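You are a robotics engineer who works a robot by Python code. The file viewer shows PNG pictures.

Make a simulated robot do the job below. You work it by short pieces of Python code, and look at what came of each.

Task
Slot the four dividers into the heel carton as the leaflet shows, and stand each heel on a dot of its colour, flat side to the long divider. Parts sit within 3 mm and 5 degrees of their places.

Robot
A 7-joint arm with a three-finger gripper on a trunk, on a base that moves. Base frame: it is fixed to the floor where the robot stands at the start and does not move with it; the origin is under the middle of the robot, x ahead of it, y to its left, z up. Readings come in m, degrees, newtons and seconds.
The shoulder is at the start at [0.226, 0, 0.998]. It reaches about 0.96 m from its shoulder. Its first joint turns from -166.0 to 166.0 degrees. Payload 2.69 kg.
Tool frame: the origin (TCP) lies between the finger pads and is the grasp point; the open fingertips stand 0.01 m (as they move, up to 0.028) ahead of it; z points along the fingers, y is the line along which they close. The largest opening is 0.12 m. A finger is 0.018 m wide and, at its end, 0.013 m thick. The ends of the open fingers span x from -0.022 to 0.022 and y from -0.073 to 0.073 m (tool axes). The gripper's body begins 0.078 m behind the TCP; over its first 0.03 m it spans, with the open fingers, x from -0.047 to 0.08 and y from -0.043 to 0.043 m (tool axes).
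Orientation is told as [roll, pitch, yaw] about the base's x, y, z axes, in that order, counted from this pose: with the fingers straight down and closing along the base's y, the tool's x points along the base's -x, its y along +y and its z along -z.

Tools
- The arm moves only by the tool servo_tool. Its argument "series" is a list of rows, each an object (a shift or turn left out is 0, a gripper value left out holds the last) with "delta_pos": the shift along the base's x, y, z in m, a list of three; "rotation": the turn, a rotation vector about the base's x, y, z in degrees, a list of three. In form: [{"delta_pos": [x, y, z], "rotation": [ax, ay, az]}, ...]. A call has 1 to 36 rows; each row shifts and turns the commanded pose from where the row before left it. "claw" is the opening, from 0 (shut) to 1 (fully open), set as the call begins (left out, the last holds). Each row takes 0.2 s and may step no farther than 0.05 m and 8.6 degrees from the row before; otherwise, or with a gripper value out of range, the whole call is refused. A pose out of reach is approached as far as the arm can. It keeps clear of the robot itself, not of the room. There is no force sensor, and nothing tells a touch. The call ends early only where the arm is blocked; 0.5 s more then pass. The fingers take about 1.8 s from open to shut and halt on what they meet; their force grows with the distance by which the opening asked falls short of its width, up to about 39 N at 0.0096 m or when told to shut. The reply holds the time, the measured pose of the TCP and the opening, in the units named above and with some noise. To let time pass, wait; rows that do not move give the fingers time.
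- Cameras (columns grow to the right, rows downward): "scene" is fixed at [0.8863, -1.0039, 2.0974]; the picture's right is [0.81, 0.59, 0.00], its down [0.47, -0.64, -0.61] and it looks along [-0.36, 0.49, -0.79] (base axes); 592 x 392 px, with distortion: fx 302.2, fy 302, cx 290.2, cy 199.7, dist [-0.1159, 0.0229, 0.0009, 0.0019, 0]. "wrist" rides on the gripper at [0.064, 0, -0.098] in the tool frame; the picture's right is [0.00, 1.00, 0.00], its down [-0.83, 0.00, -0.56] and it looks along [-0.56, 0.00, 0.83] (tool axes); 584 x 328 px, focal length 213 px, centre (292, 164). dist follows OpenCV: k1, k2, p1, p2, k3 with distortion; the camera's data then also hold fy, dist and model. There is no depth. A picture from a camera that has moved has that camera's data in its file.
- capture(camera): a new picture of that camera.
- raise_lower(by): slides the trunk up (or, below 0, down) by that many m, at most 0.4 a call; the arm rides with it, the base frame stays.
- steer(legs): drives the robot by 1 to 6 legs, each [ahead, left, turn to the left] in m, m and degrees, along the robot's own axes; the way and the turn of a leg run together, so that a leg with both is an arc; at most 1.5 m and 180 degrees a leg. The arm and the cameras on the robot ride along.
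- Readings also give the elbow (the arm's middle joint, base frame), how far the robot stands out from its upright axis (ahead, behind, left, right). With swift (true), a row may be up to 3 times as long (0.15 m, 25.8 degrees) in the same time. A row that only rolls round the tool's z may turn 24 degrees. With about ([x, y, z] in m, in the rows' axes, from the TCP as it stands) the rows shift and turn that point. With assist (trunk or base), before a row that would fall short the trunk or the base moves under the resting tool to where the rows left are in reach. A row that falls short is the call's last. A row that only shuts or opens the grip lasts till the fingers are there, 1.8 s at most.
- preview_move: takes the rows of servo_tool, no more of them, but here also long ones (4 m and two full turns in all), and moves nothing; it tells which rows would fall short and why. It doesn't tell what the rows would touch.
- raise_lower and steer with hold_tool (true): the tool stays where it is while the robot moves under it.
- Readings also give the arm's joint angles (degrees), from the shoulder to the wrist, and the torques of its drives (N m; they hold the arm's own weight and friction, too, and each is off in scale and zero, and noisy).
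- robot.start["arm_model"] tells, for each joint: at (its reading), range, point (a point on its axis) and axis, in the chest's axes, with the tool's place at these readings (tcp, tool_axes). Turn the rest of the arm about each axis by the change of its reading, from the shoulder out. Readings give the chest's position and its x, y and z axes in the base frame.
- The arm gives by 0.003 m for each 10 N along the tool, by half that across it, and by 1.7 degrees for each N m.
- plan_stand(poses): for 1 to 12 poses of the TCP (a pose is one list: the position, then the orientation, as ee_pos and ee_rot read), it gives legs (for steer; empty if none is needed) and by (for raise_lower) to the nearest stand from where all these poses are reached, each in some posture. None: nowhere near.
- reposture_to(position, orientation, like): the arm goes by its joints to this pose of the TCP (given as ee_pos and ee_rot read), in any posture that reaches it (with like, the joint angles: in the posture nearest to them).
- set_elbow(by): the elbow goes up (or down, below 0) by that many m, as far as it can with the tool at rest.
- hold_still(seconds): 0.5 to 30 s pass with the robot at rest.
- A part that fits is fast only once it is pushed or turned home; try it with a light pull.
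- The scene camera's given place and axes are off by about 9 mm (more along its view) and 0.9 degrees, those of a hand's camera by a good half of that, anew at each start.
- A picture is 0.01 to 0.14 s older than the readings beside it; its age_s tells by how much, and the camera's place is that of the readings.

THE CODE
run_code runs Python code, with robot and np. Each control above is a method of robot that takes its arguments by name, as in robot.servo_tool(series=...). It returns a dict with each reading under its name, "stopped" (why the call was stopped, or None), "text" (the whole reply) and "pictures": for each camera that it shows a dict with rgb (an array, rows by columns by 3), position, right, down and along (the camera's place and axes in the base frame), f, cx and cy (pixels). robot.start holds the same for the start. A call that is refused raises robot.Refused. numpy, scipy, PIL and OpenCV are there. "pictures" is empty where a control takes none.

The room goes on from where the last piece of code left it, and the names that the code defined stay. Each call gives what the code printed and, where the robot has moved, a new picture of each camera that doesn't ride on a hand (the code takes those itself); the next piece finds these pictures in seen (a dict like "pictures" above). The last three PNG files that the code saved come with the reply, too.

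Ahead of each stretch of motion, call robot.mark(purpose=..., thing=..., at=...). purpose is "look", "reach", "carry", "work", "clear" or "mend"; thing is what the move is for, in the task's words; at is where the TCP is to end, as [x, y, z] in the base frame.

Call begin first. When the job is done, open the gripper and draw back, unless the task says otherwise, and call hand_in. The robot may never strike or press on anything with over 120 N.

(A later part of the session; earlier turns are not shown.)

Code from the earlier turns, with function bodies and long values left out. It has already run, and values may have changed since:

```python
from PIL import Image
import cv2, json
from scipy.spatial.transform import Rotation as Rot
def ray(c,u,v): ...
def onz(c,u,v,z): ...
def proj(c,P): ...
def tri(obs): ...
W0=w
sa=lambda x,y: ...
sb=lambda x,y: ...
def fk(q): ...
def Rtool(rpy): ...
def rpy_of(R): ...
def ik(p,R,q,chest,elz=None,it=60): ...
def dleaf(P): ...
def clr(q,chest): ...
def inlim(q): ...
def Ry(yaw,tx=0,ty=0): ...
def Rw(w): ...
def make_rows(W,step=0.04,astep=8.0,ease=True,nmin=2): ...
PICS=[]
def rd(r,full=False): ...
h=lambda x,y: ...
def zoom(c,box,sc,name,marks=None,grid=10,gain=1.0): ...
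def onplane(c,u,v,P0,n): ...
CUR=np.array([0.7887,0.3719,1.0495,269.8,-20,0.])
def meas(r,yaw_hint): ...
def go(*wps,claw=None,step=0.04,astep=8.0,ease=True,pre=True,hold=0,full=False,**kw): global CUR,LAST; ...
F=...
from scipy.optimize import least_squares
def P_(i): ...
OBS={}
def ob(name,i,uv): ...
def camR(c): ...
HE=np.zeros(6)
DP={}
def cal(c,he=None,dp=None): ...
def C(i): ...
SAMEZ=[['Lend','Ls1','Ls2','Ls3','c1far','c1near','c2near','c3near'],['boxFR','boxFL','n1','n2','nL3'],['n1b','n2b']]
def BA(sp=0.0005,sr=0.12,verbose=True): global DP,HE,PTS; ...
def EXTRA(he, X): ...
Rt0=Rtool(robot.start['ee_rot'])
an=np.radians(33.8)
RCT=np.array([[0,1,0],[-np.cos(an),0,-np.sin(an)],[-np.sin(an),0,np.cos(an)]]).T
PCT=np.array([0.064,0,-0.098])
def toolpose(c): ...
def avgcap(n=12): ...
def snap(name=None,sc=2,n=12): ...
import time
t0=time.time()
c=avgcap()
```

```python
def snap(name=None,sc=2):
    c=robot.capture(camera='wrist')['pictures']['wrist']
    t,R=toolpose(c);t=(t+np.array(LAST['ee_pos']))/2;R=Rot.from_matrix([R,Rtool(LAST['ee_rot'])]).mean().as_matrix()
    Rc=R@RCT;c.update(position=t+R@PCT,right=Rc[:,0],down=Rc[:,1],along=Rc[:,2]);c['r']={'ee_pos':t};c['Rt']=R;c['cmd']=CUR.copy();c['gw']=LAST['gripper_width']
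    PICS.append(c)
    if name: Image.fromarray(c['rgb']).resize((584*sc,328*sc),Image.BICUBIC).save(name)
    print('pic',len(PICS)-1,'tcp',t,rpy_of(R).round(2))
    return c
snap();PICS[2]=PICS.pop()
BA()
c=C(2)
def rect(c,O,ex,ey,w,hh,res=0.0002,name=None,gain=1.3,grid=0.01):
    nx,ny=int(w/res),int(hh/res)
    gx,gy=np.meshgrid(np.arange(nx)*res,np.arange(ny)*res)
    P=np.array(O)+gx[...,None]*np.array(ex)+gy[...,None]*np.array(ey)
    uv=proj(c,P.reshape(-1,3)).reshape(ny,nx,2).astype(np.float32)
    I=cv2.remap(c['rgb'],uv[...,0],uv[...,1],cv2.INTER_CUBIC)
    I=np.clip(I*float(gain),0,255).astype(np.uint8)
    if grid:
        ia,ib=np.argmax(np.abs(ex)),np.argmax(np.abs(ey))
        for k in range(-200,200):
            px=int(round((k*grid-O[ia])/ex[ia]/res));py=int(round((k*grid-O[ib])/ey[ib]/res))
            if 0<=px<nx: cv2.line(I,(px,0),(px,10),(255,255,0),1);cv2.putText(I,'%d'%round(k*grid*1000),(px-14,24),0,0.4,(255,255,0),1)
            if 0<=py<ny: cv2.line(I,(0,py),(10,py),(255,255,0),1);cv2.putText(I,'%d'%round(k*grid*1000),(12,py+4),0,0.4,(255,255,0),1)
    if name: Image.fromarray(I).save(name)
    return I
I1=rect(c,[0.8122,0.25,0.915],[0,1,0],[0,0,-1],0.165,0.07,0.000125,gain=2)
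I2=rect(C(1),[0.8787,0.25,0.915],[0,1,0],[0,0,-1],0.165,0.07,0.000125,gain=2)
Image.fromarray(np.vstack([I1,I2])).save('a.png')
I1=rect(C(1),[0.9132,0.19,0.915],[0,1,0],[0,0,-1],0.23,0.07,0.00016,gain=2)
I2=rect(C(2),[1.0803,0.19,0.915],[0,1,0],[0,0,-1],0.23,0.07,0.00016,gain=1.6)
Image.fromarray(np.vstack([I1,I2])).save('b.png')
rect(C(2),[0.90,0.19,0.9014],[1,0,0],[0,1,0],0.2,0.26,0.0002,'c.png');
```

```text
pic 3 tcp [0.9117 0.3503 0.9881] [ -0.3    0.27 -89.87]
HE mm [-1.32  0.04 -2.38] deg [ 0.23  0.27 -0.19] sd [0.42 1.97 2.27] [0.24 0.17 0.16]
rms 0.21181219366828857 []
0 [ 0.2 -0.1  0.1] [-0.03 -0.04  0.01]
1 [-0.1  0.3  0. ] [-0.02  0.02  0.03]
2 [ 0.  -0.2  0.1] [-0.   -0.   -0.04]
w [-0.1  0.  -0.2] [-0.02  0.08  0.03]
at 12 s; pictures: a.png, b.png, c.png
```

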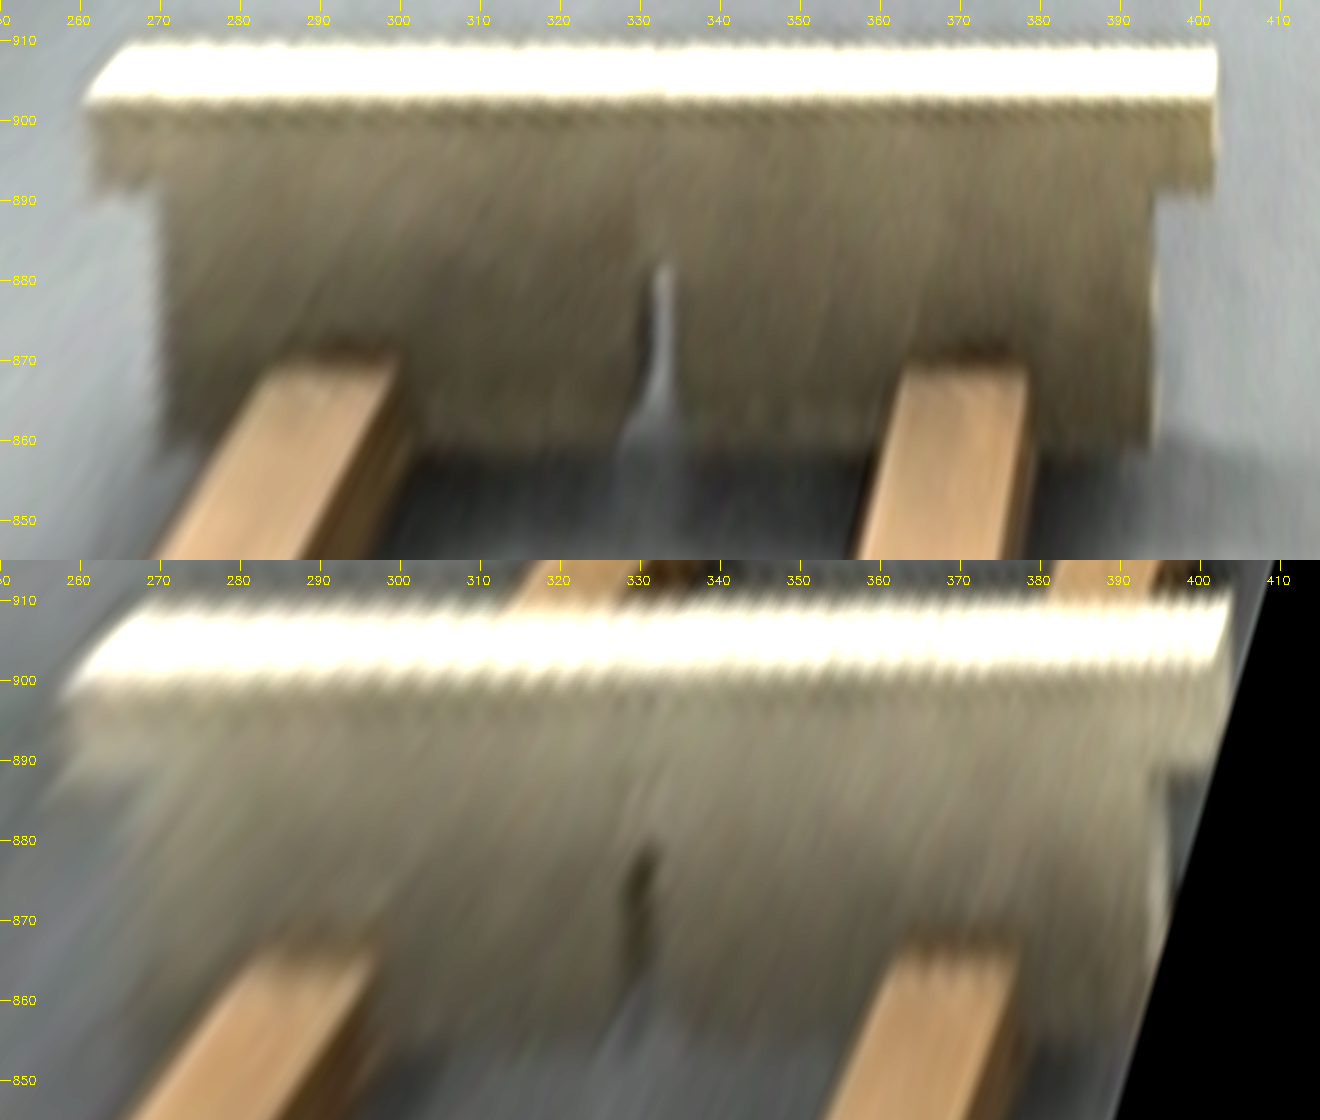

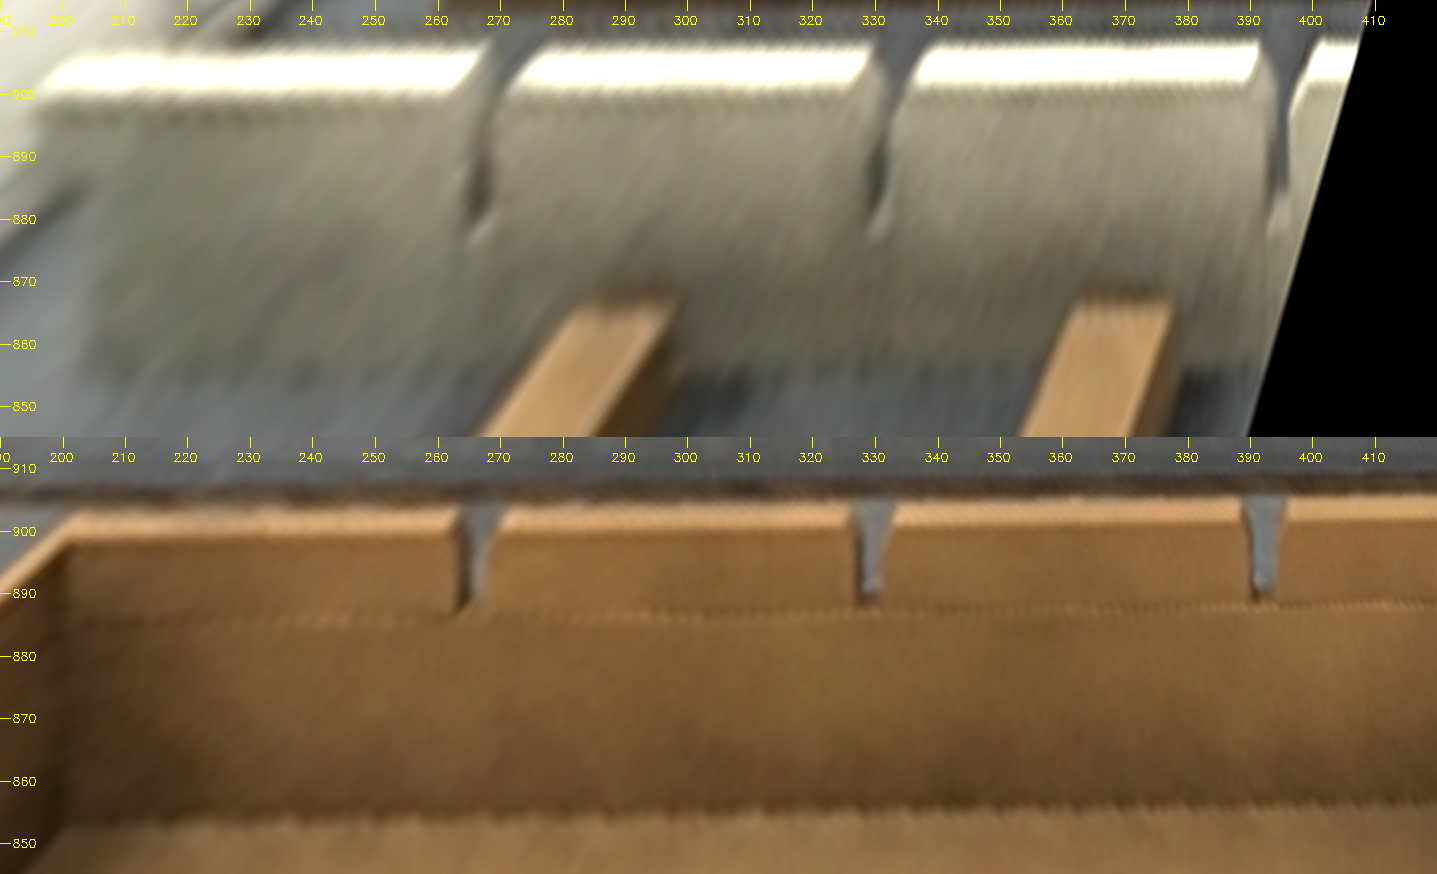

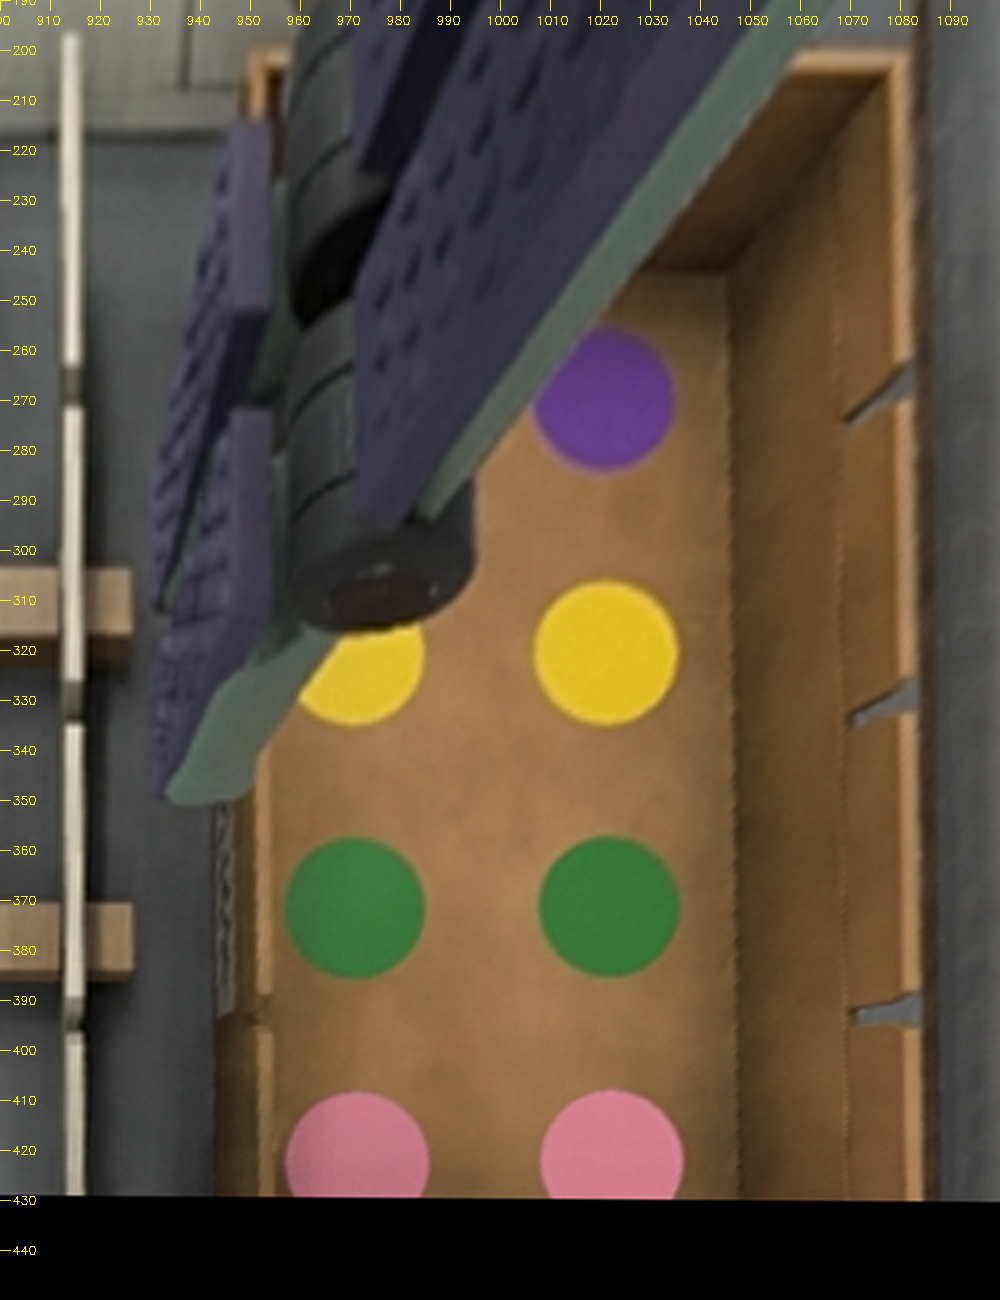

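```python
robot.mark(purpose='reach',thing='long divider',at=[0.9147,0.331,0.905])
r=go([0.9148,0.3315,0.945,269.8,-0.2,-0.2],[0.9148,0.3315,0.907,269.8,-0.2,-0.2],step=0.02)
c=snap('a.png')
```

```text
{'stopped': None, 't': 13.2, 'ee_pos': [0.915, 0.3323, 0.9066], 'ee_rot': [0.0, -0.2, -90.4], 'gripper_width': 0.0246, 'joint angles': [-76.2, 109.5, 83.0, 106.0, 69.2, 90.8, -120.9], 'elbow': [0.5904, 0.4936, 1.125]}
rows 6 err mm/deg [ 0.2  0.8 -0.4 -0.2  0.   0.2]
pic 3 tcp [0.915  0.3321 0.9077] [  0.08  -0.19 -90.27]
at 13 s; pictures: scene, a.png
```

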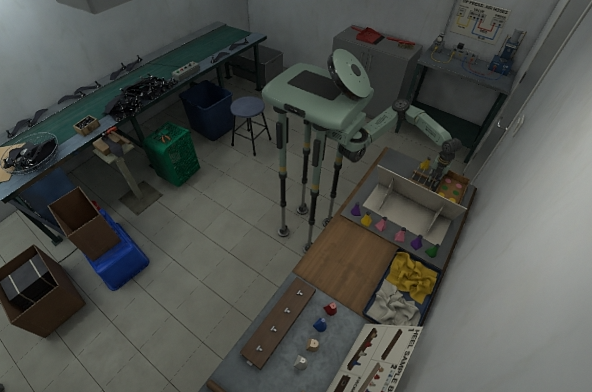

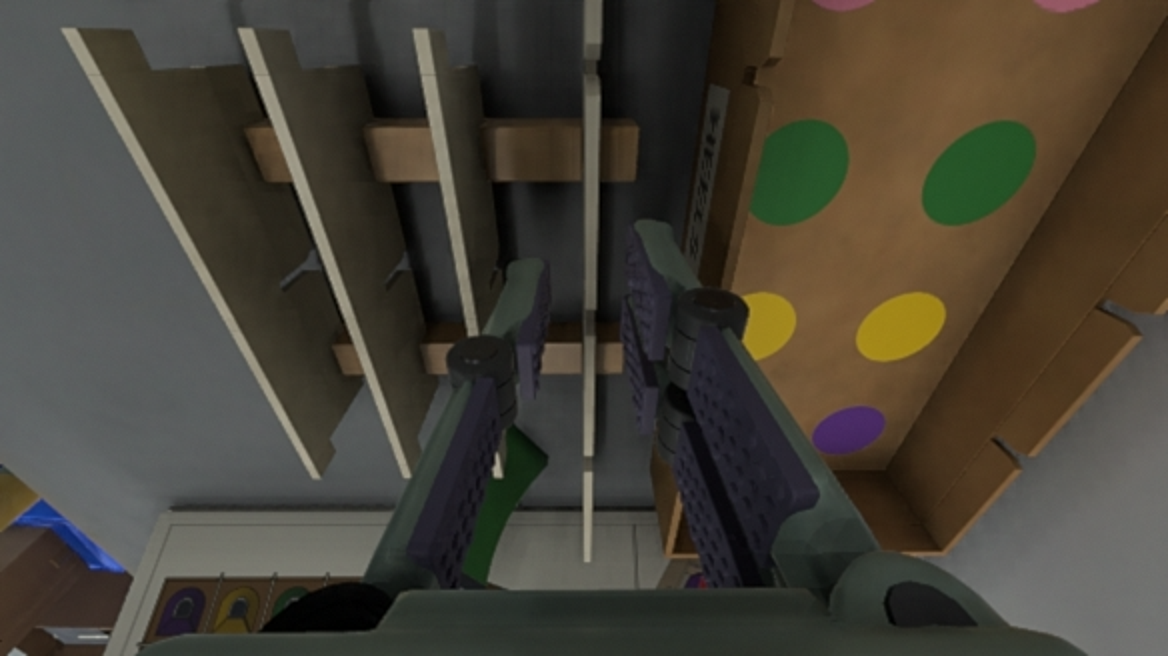

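```python
c=C(3)
mk=[proj(c,v) for k,v in PTS.items()]
zoom(PICS[3],(30,0,320,260),5,'a.png',marks=mk,gain=1.5)
zoom(PICS[3],(280,130,584,300),5,'b.png',marks=mk,gain=1.6)
zoom(PICS[3],(280,0,430,100),8,'c.png',marks=mk,gain=1.6)
for k,v in PTS.items():print(k,proj(c,v)[0].round(1))
```

```text
Lend [291.7 279.9]
Ls1 [292.5 230.3]
Ls2 [292.6 158.9]
Ls3 [294.5  30.8]
c1far [156.1 237.4]
c1near [31.2  9.7]
c2near [119.    9.4]
c3near [207.    9.4]
boxFR [472.1 275.9]
boxFL [330.5 277.1]
n1 [512.  229.2]
n2 [573.5 159.6]
nL3 [382.4  36.4]
n1b [496.4 218. ]
n2b [549.7 150.1]
floorFR [442.6 234.4]
leafc [ 79.7 254.9]
leafx [176.  418.6]
leaf3 [120.9 673. ]
ptip [125.6 387.2]
ytip [173.5 388.6]
foot [145.2 318.7]
mat [133.6 340. ]
at 13 s; pictures: a.png, b.png, c.png
```

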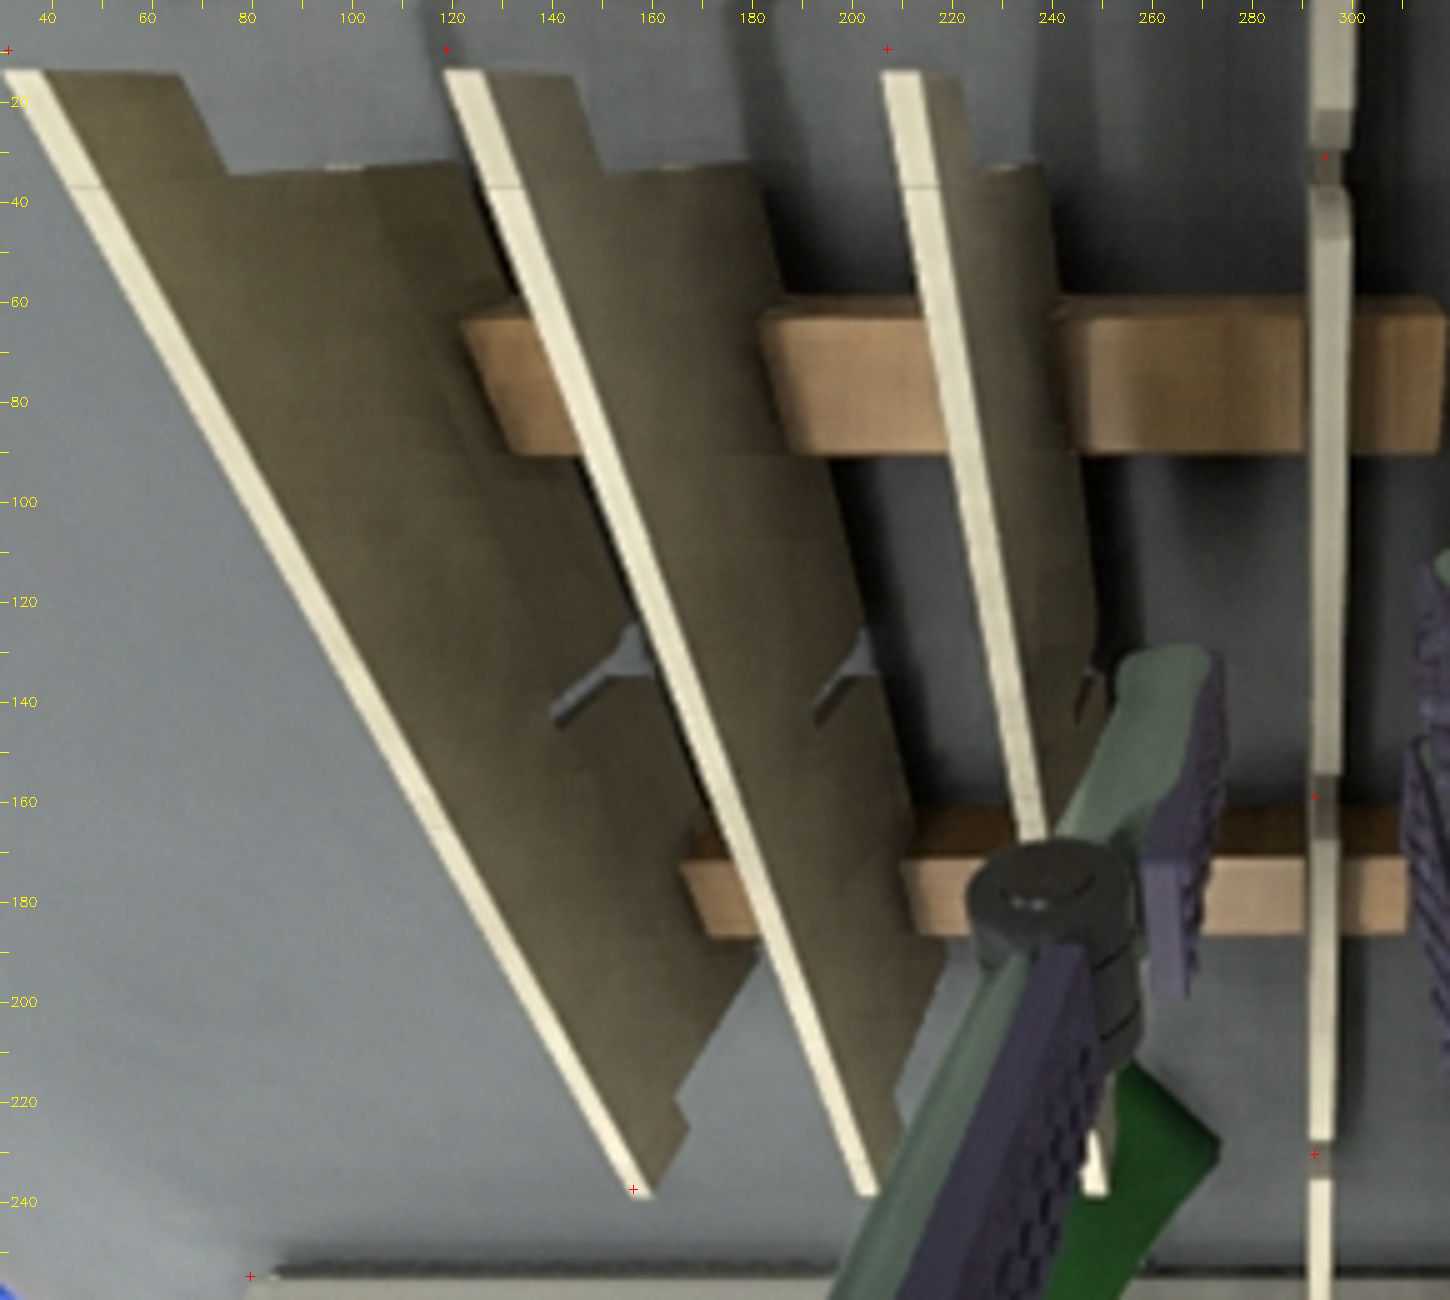

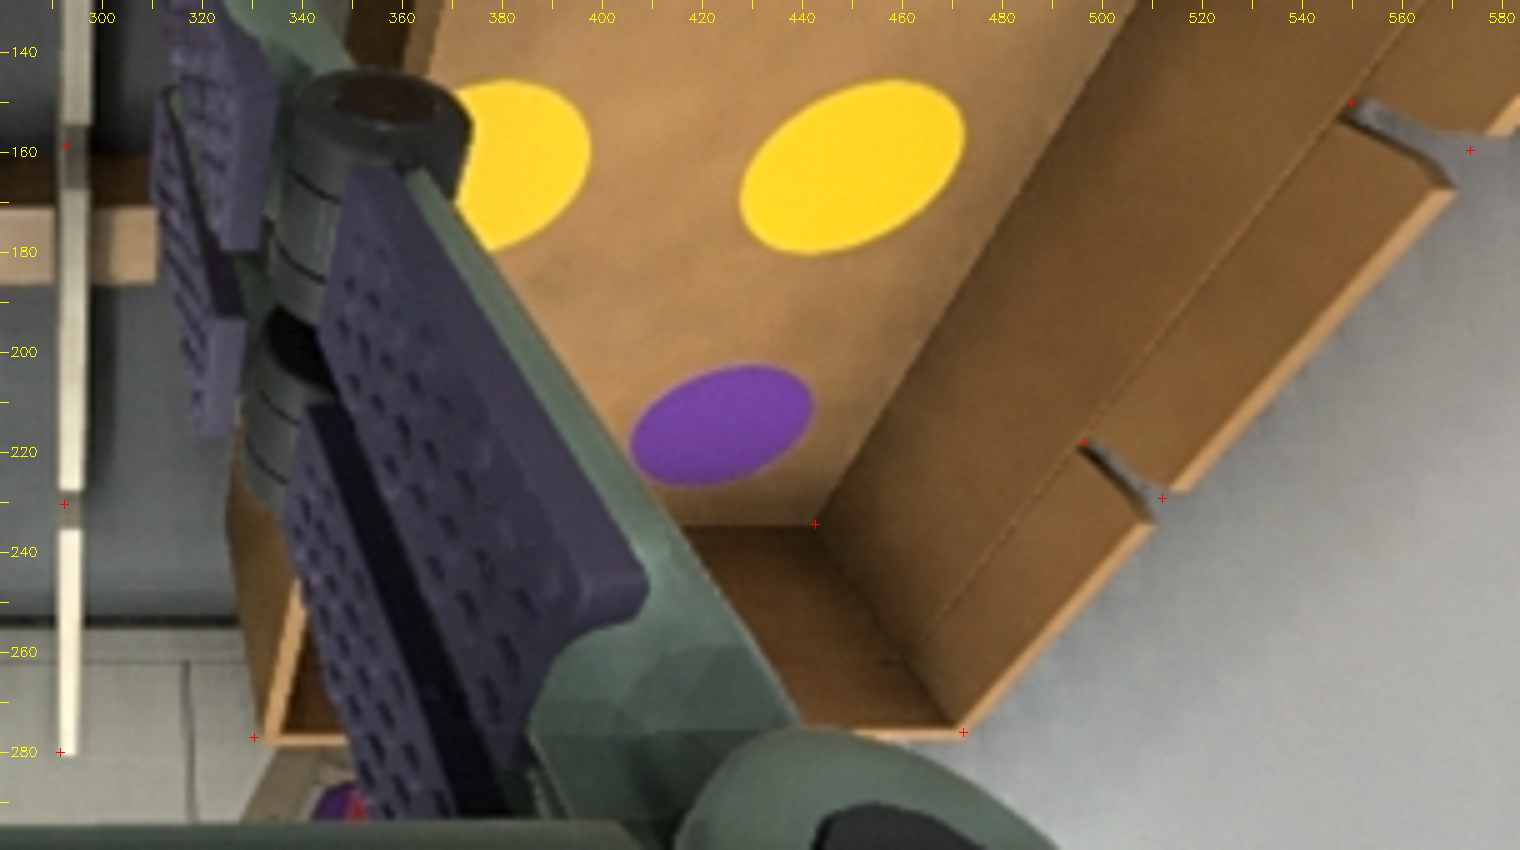

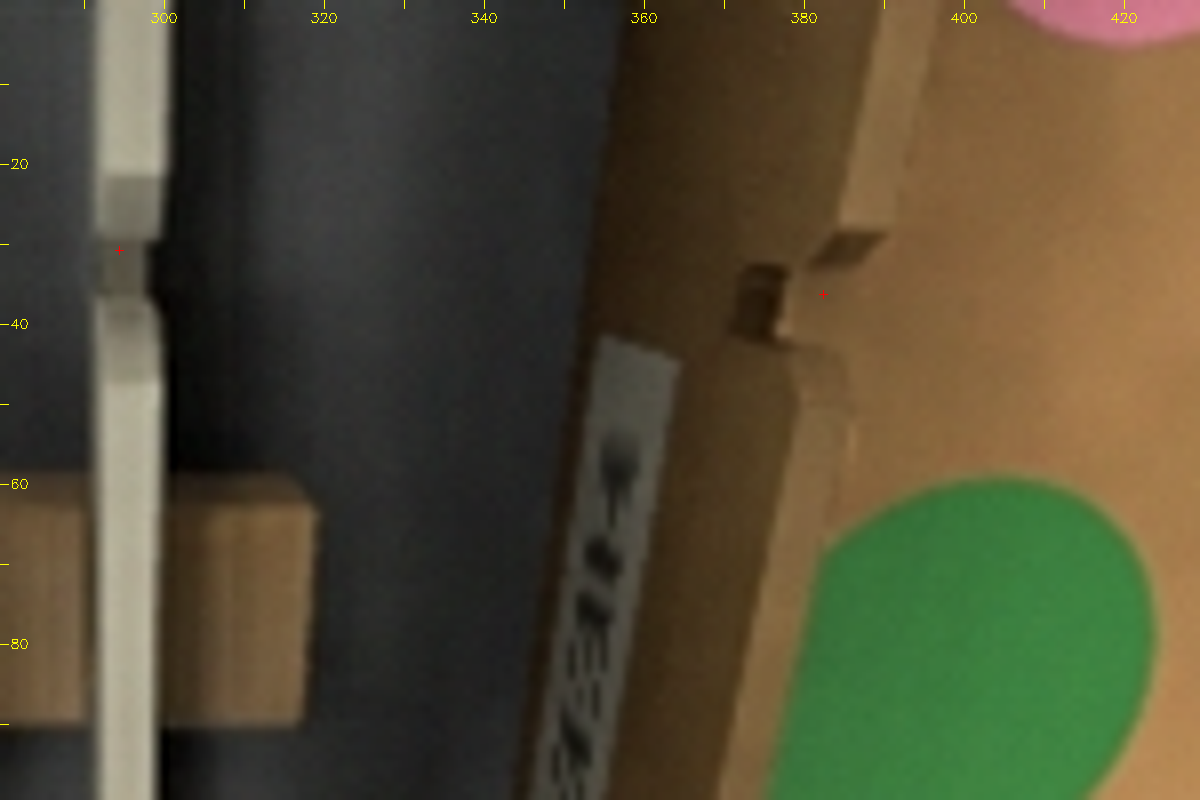

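```python
for k,uv in {'Lend':(293.4,280.7),'Ls1':(294,231.5),'Ls2':(294.6,161),'Ls3':(295.8,34.2),'c1far':(158,239),'c1near':(34,13.5),'c2near':(122.2,13.4),'c3near':(209.5,13.6),
 'boxFR':(472.3,277.3),'boxFL':(332.3,278.5),'n1':(512.3,231),'n2':(574,161.8),'nL3':(385.3,38.8),'n1b':(496,218.5),'n2b':(549,151.5),'floorFR':(442.7,234.8),'leafc':(80.7,255)}.items(): ob(k,3,uv)
from scipy.ndimage import map_coordinates, gaussian_filter
def samp(I,uv): return np.stack([map_coordinates(I[...,k],[uv[...,1],uv[...,0]],order=1,mode='nearest') for k in range(3)],-1)
def fitdot(c,x,y,z,r0=0.0173):
    I=c['rgb'].astype(float);cen=np.array([x,y])
    for it in range(3):
        th=np.linspace(0,2*np.pi,72,endpoint=False);rr=np.linspace(r0-0.005,r0+0.005,41) if it==0 else np.linspace(r0-0.003,r0+0.003,41)
        P=np.stack([cen[0]+np.outer(np.cos(th),rr),cen[1]+np.outer(np.sin(th),rr),np.full((72,41),z)],-1)
        uv=proj(c,P.reshape(-1,3)).reshape(72,41,2);S=samp(I,uv)
        ok=(uv[...,0]>0).all(1)&(uv[...,0]<583).all(1)&(uv[...,1]>0).all(1)&(uv[...,1]<327).all(1)
        ci,co=S[:,:3].mean(1),S[:,-3:].mean(1);ch_=lambda a:a/(a.sum(-1,keepdims=True)+1e-6)
        ok&=(np.linalg.norm(ch_(co)-[0.45,0.335,0.215],axis=1)<0.06)&(np.linalg.norm(ch_(ci)-ch_(co),axis=1)>0.08)&(np.linalg.norm(ch_(ci)-1/3,axis=1)>0.11)
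        if ok.sum()<20:return None
        d=co-ci;w=np.einsum('ijk,ik->ij',S-ci[:,None],d)/((d*d).sum(1)[:,None]+1e-9)
        re=rr[0]+(np.clip(1-w,0,1).mean(1))*(rr[-1]-rr[0]);pts=(cen+np.c_[np.cos(th),np.sin(th)]*re[:,None])[ok]
        s_=least_squares(lambda p:np.r_[(np.linalg.norm(pts-p[:2],axis=1)-p[2])/0.0002,(p[2]-r0)/0.0001],np.r_[cen,r0],loss='cauchy',x_scale=1e-3)
        cen=s_.x[:2]
    return cen,s_.x[2],int((np.abs(s_.fun[:-1])<2.5).sum())
BA()
DOT={f'd{a}{b}':np.array([1.017+(a-.5)*0.063,0.330+(b-1.5)*0.063,0.856]) for a in range(2) for b in range(4)}
def obsdots(i,minn=30):
    c=C(i)
    for k,P in DOT.items():
        P=PTS.get(k,P);f=fitdot(c,*P)
        if f and f[2]>=minn: ob(k,i,proj(c,np.r_[f[0],P[2]])[0]);print(i,k,f[0],round(f[1],4),f[2])
for i in (1,2,3):obsdots(i)
SAMEZ.append(list(DOT)+['floorFR'])
BA()
for k,v in PTS.items():print(k,v)
```

```text
HE mm [-1.55 -0.64 -1.77] deg [ 0.01  0.39 -0.15] sd [0.38 1.86 2.11] [0.19 0.15 0.14]
rms 0.23851006797884242 []
0 [ 0.2 -0.1  0.1] [-0.03 -0.03 -0.  ]
1 [ 0.   0.2 -0. ] [ 0.01  0.03 -0.01]
2 [ 0.3 -0.6  0.3] [-0.03 -0.04 -0.01]
3 [-0.4  0.5 -0.2] [-0.02 -0.02  0.02]
w [-0.1  0.  -0.1] [-0.02  0.08  0.03]
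1 d02 [0.9857 0.3604] 0.0173 33
1 d10 [1.0479 0.2338] 0.0173 50
1 d11 [1.0481 0.2969] 0.0175 65
1 d12 [1.0487 0.3601] 0.0172 72
2 d01 [0.9856 0.2968] 0.0176 32
2 d02 [0.9859 0.3601] 0.0174 72
2 d03 [0.9865 0.4234] 0.0177 45
2 d10 [1.0484 0.2337] 0.0173 50
2 d11 [1.0487 0.2966] 0.0177 72
2 d12 [1.0492 0.3598] 0.0174 72
2 d13 [1.0497 0.4231] 0.0177 47
3 d01 [0.9858 0.2968] 0.0177 37
3 d02 [0.9861 0.3601] 0.0175 55
3 d10 [1.0485 0.2337] 0.0175 61
3 d11 [1.0488 0.2967] 0.0176 72
3 d12 [1.0491 0.3599] 0.0174 72
HE mm [-1.56 -0.69 -1.85] deg [ 0.01  0.39 -0.14] sd [0.38 1.85 2.1 ] [0.18 0.15 0.14]
rms 0.22140685200104993 []
0 [ 0.2 -0.1  0.1] [-0.03 -0.03 -0.  ]
1 [-0.   0.2 -0. ] [ 0.    0.02 -0.02]
2 [ 0.3 -0.6  0.3] [-0.03 -0.05 -0.  ]
3 [-0.4  0.4 -0.2] [-0.02 -0.    0.02]
w [-0.1  0.  -0.1] [-0.02  0.08  0.03]
Lend [0.9151 0.1962 0.9019]
Ls1 [0.9154 0.2668 0.902 ]
Ls2 [0.9153 0.3301 0.902 ]
Ls3 [0.9154 0.3936 0.9021]
c1far [0.8108 0.2587 0.902 ]
c1near [0.8111 0.4005 0.902 ]
c2near [0.8459 0.4006 0.9019]
c3near [0.8808 0.4006 0.9019]
boxFR [1.0845 0.1975 0.9001]
boxFL [0.9517 0.1966 0.9001]
n1 [1.0836 0.2642 0.9   ]
n2 [1.084  0.3279 0.9   ]
nL3 [0.9539 0.3917 0.9001]
n1b [1.0862 0.26   0.884 ]
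n2b [1.0866 0.3255 0.884 ]
floorFR [1.0808 0.2023 0.8557]
leafc [0.6671 0.1697 0.8578]
leafx [0.8092 0.0974 0.9749]
leaf3 [0.8005 0.0384 1.0776]
ptip [ 0.6525 -0.0814  0.9237]
ytip [ 0.7202 -0.1029  0.922 ]
foot [ 0.6647 -0.0233  0.8525]
mat [ 0.5964 -0.1352  0.8476]
d02 [0.9862 0.3601 0.8557]
d10 [1.0487 0.2334 0.8557]
d11 [1.049  0.2965 0.8557]
d12 [1.0494 0.3599 0.8557]
d01 [0.9859 0.2966 0.8557]
at 13 s; pictures: none, as the robot has not moved
```

```python
def grip(claw,dx=(0,0,0)):
    global LAST,CUR
    r=robot.servo_tool(series=[{'delta_pos':list(dx)}],claw=claw);LAST=r;CUR[:3]+=dx;rd(r);return r
r=grip(0.0)
c=snap()
robot.mark(purpose='carry',thing='long divider',at=[1.0172,0.3297,0.905])
o=[269.8,-0.2,-0.2]
r=go([0.915,0.3315,0.945,*o],[0.93,0.3312,0.972,*o],[1.0,0.33,0.972,269.6,-0.2,-0.2],[1.0172,0.3297,0.962,269.55,-0.2,-0.2],step=0.022)
c=snap('a.png')
Image.fromarray(PICS[-2]['rgb']).resize((1168,656),Image.BICUBIC).save('b.png')
```

```text
{'stopped': None, 't': 14.1, 'ee_pos': [0.9153, 0.3323, 0.9065], 'ee_rot': [0.3, -0.2, -90.3], 'gripper_width': 0.0034, 'joint angles': [-76.2, 109.5, 83.0, 106.0, 69.3, 90.8, -121.0], 'elbow': [0.5904, 0.4936, 1.125]}
pic 4 tcp [0.9156 0.3325 0.9075] [  0.24  -0.17 -90.18]
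{'stopped': None, 't': 16.4, 'ee_pos': [1.0166, 0.3303, 0.9627], 'ee_rot': [0.2, -0.2, -90.4], 'gripper_width': 0.0034, 'joint angles': [-59.0, 112.5, 86.2, 79.6, 68.2, 97.2, -112.4], 'elbow': [0.6766, 0.4383, 1.1386]}
rows 9 err mm/deg [-0.6  0.6  0.7  0.1 -0.   0. ]
pic 5 tcp [1.0168 0.3294 0.963 ] [  0.19  -0.24 -90.28]
at 16 s; pictures: scene, a.png, b.png
```

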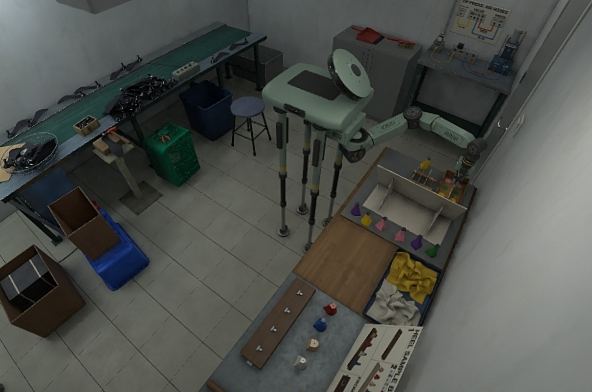

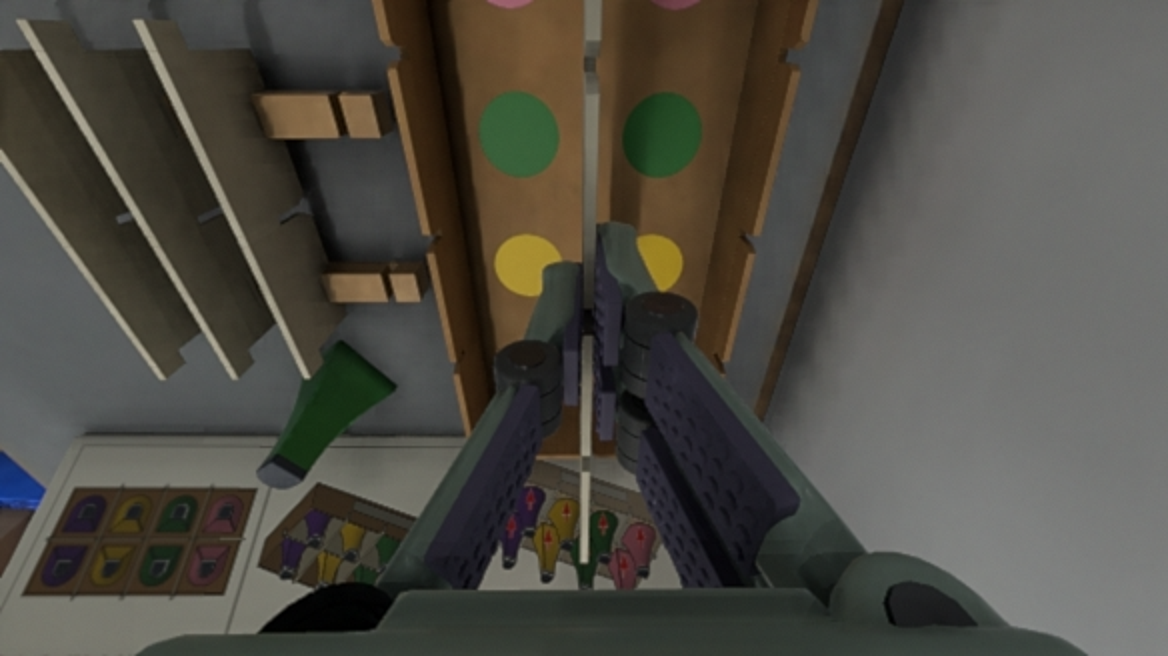

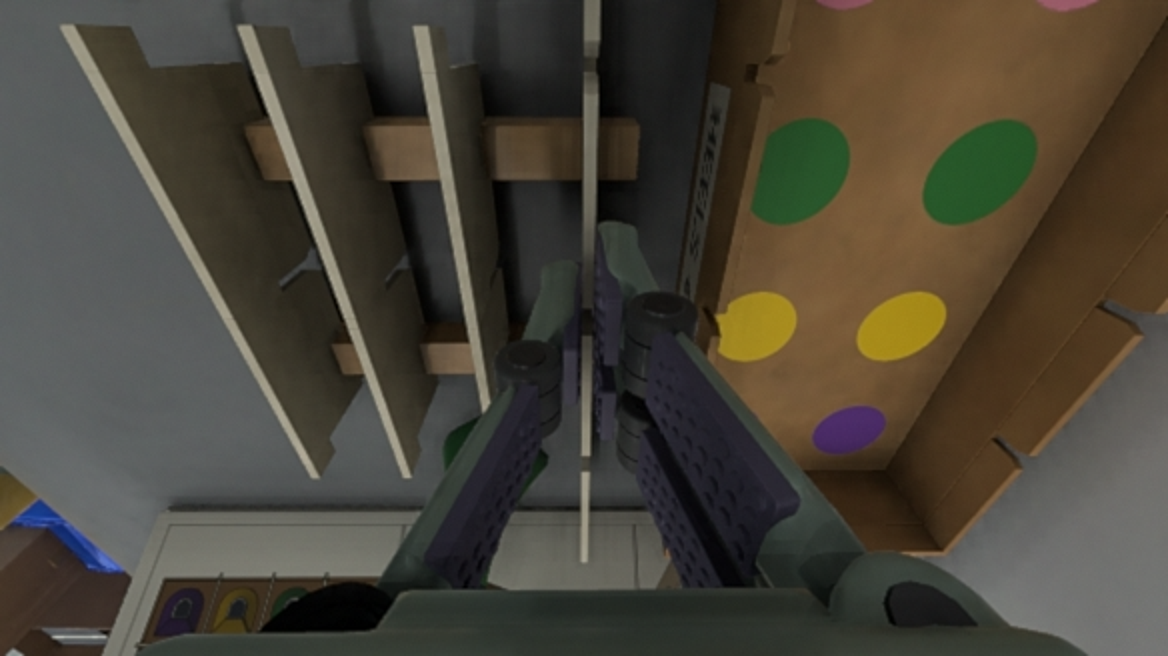

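```python
obsdots(4);obsdots(5)
c=C(5);mk=[proj(c,v) for k,v in PTS.items()]
zoom(PICS[5],(170,0,420,200),6,'a.png',marks=mk,gain=1.5)
zoom(PICS[5],(250,140,340,290),8,'b.png',marks=mk,gain=1.5)
zoom(PICS[5],(0,0,200,250),5,'c.png',marks=mk,gain=1.5)
def linecen(c,v0,v1,u0,u1):
    g=c['rgb'][v0:v1,u0:u1].astype(float).mean(0);return g
for i in (3,4,5):
    for v in (5,60,100,200,250,272):
        g=linecen(PICS[i],v,v+5,286,305)[:,2];print(i,v,g.round(0).astype(int))
```

```text
4 d01 [0.9874 0.2969] 0.0177 56
4 d02 [0.9877 0.3605] 0.0176 55
4 d10 [1.0503 0.2335] 0.0176 72
4 d11 [1.0507 0.2968] 0.0177 72
4 d12 [1.0511 0.3603] 0.0175 72
5 d01 [0.9872 0.2961] 0.0179 39
5 d02 [0.9875 0.3599] 0.0177 72
5 d11 [1.0509 0.2959] 0.0178 34
5 d12 [1.0512 0.3597] 0.0176 72
3 5 [39 41 43 44 44 54 76 89 91 90 89 87 89 91 75 30  8 13 14]
3 60 [28 29 30 29 25 35 65 93 94 92 92 94 97 78 30 12 15 15 16]
3 100 [37 38 39 39 38 42 67 94 94 91 92 96 87 36  0  9 11 14 17]
3 200 [ 59  59  58  58  55  65 103 109 106 110 103  45  11  18  19  21  26  39  49]
3 250 [ 38  39  40  38  33  69 130 131 131 127  61  27  36  37  38  37  38  37  38]
3 272 [ 87  85  83  79  74  86 131 138 136 104  80  80  83  84  85  86  86  85  85]
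4 5 [35 36 36 37 33 44 86 93 92 92 91 92 95 89 38  7 13 14 14]
4 60 [ 28  27  27  28  23  44 103 100  95  94  95  97  77  31  14  17  17  16  18]
4 100 [24 24 24 21 21 51 90 89 88 89 91 81 33  0  3  6  7  7  9]
4 200 [ 65  63  59  61  69 109 105 104 106  69  25  28  44  38  42  61  62  60  60]
4 250 [ 39  40  37  37  78 129 131 130  75  33  35  38  38  41  42  42  42  41  40]
4 272 [ 88  86  80  81 110 138 140 129  85  78  81  84  86  87  88  87  85  86  88]
5 5 [ 48  48  48  48  50  58  81  97 100  99  99  98  99  98  78  52  44  43  41]
5 60 [ 51  52  51  54  57  67  84 102 103 102 103 104  99  67  53  50  50  50  48]
5 100 [56 56 56 57 60 59 75 85 86 85 84 78 63 57 54 53 53 53 48]
5 200 [ 50  51  41  30  62 107 109 108 110  91  42  36  49  52  56  68  65  63  62]
5 250 [ 20  20  21  38  92 132 135 133  90  54  55  52  51  51  50  50  51  51  48]
5 272 [ 27  25  18  43 111 147 150 137  62  16  19  19  20  23  24  25  25  22  20]
at 16 s; pictures: a.png, b.png, c.png
```

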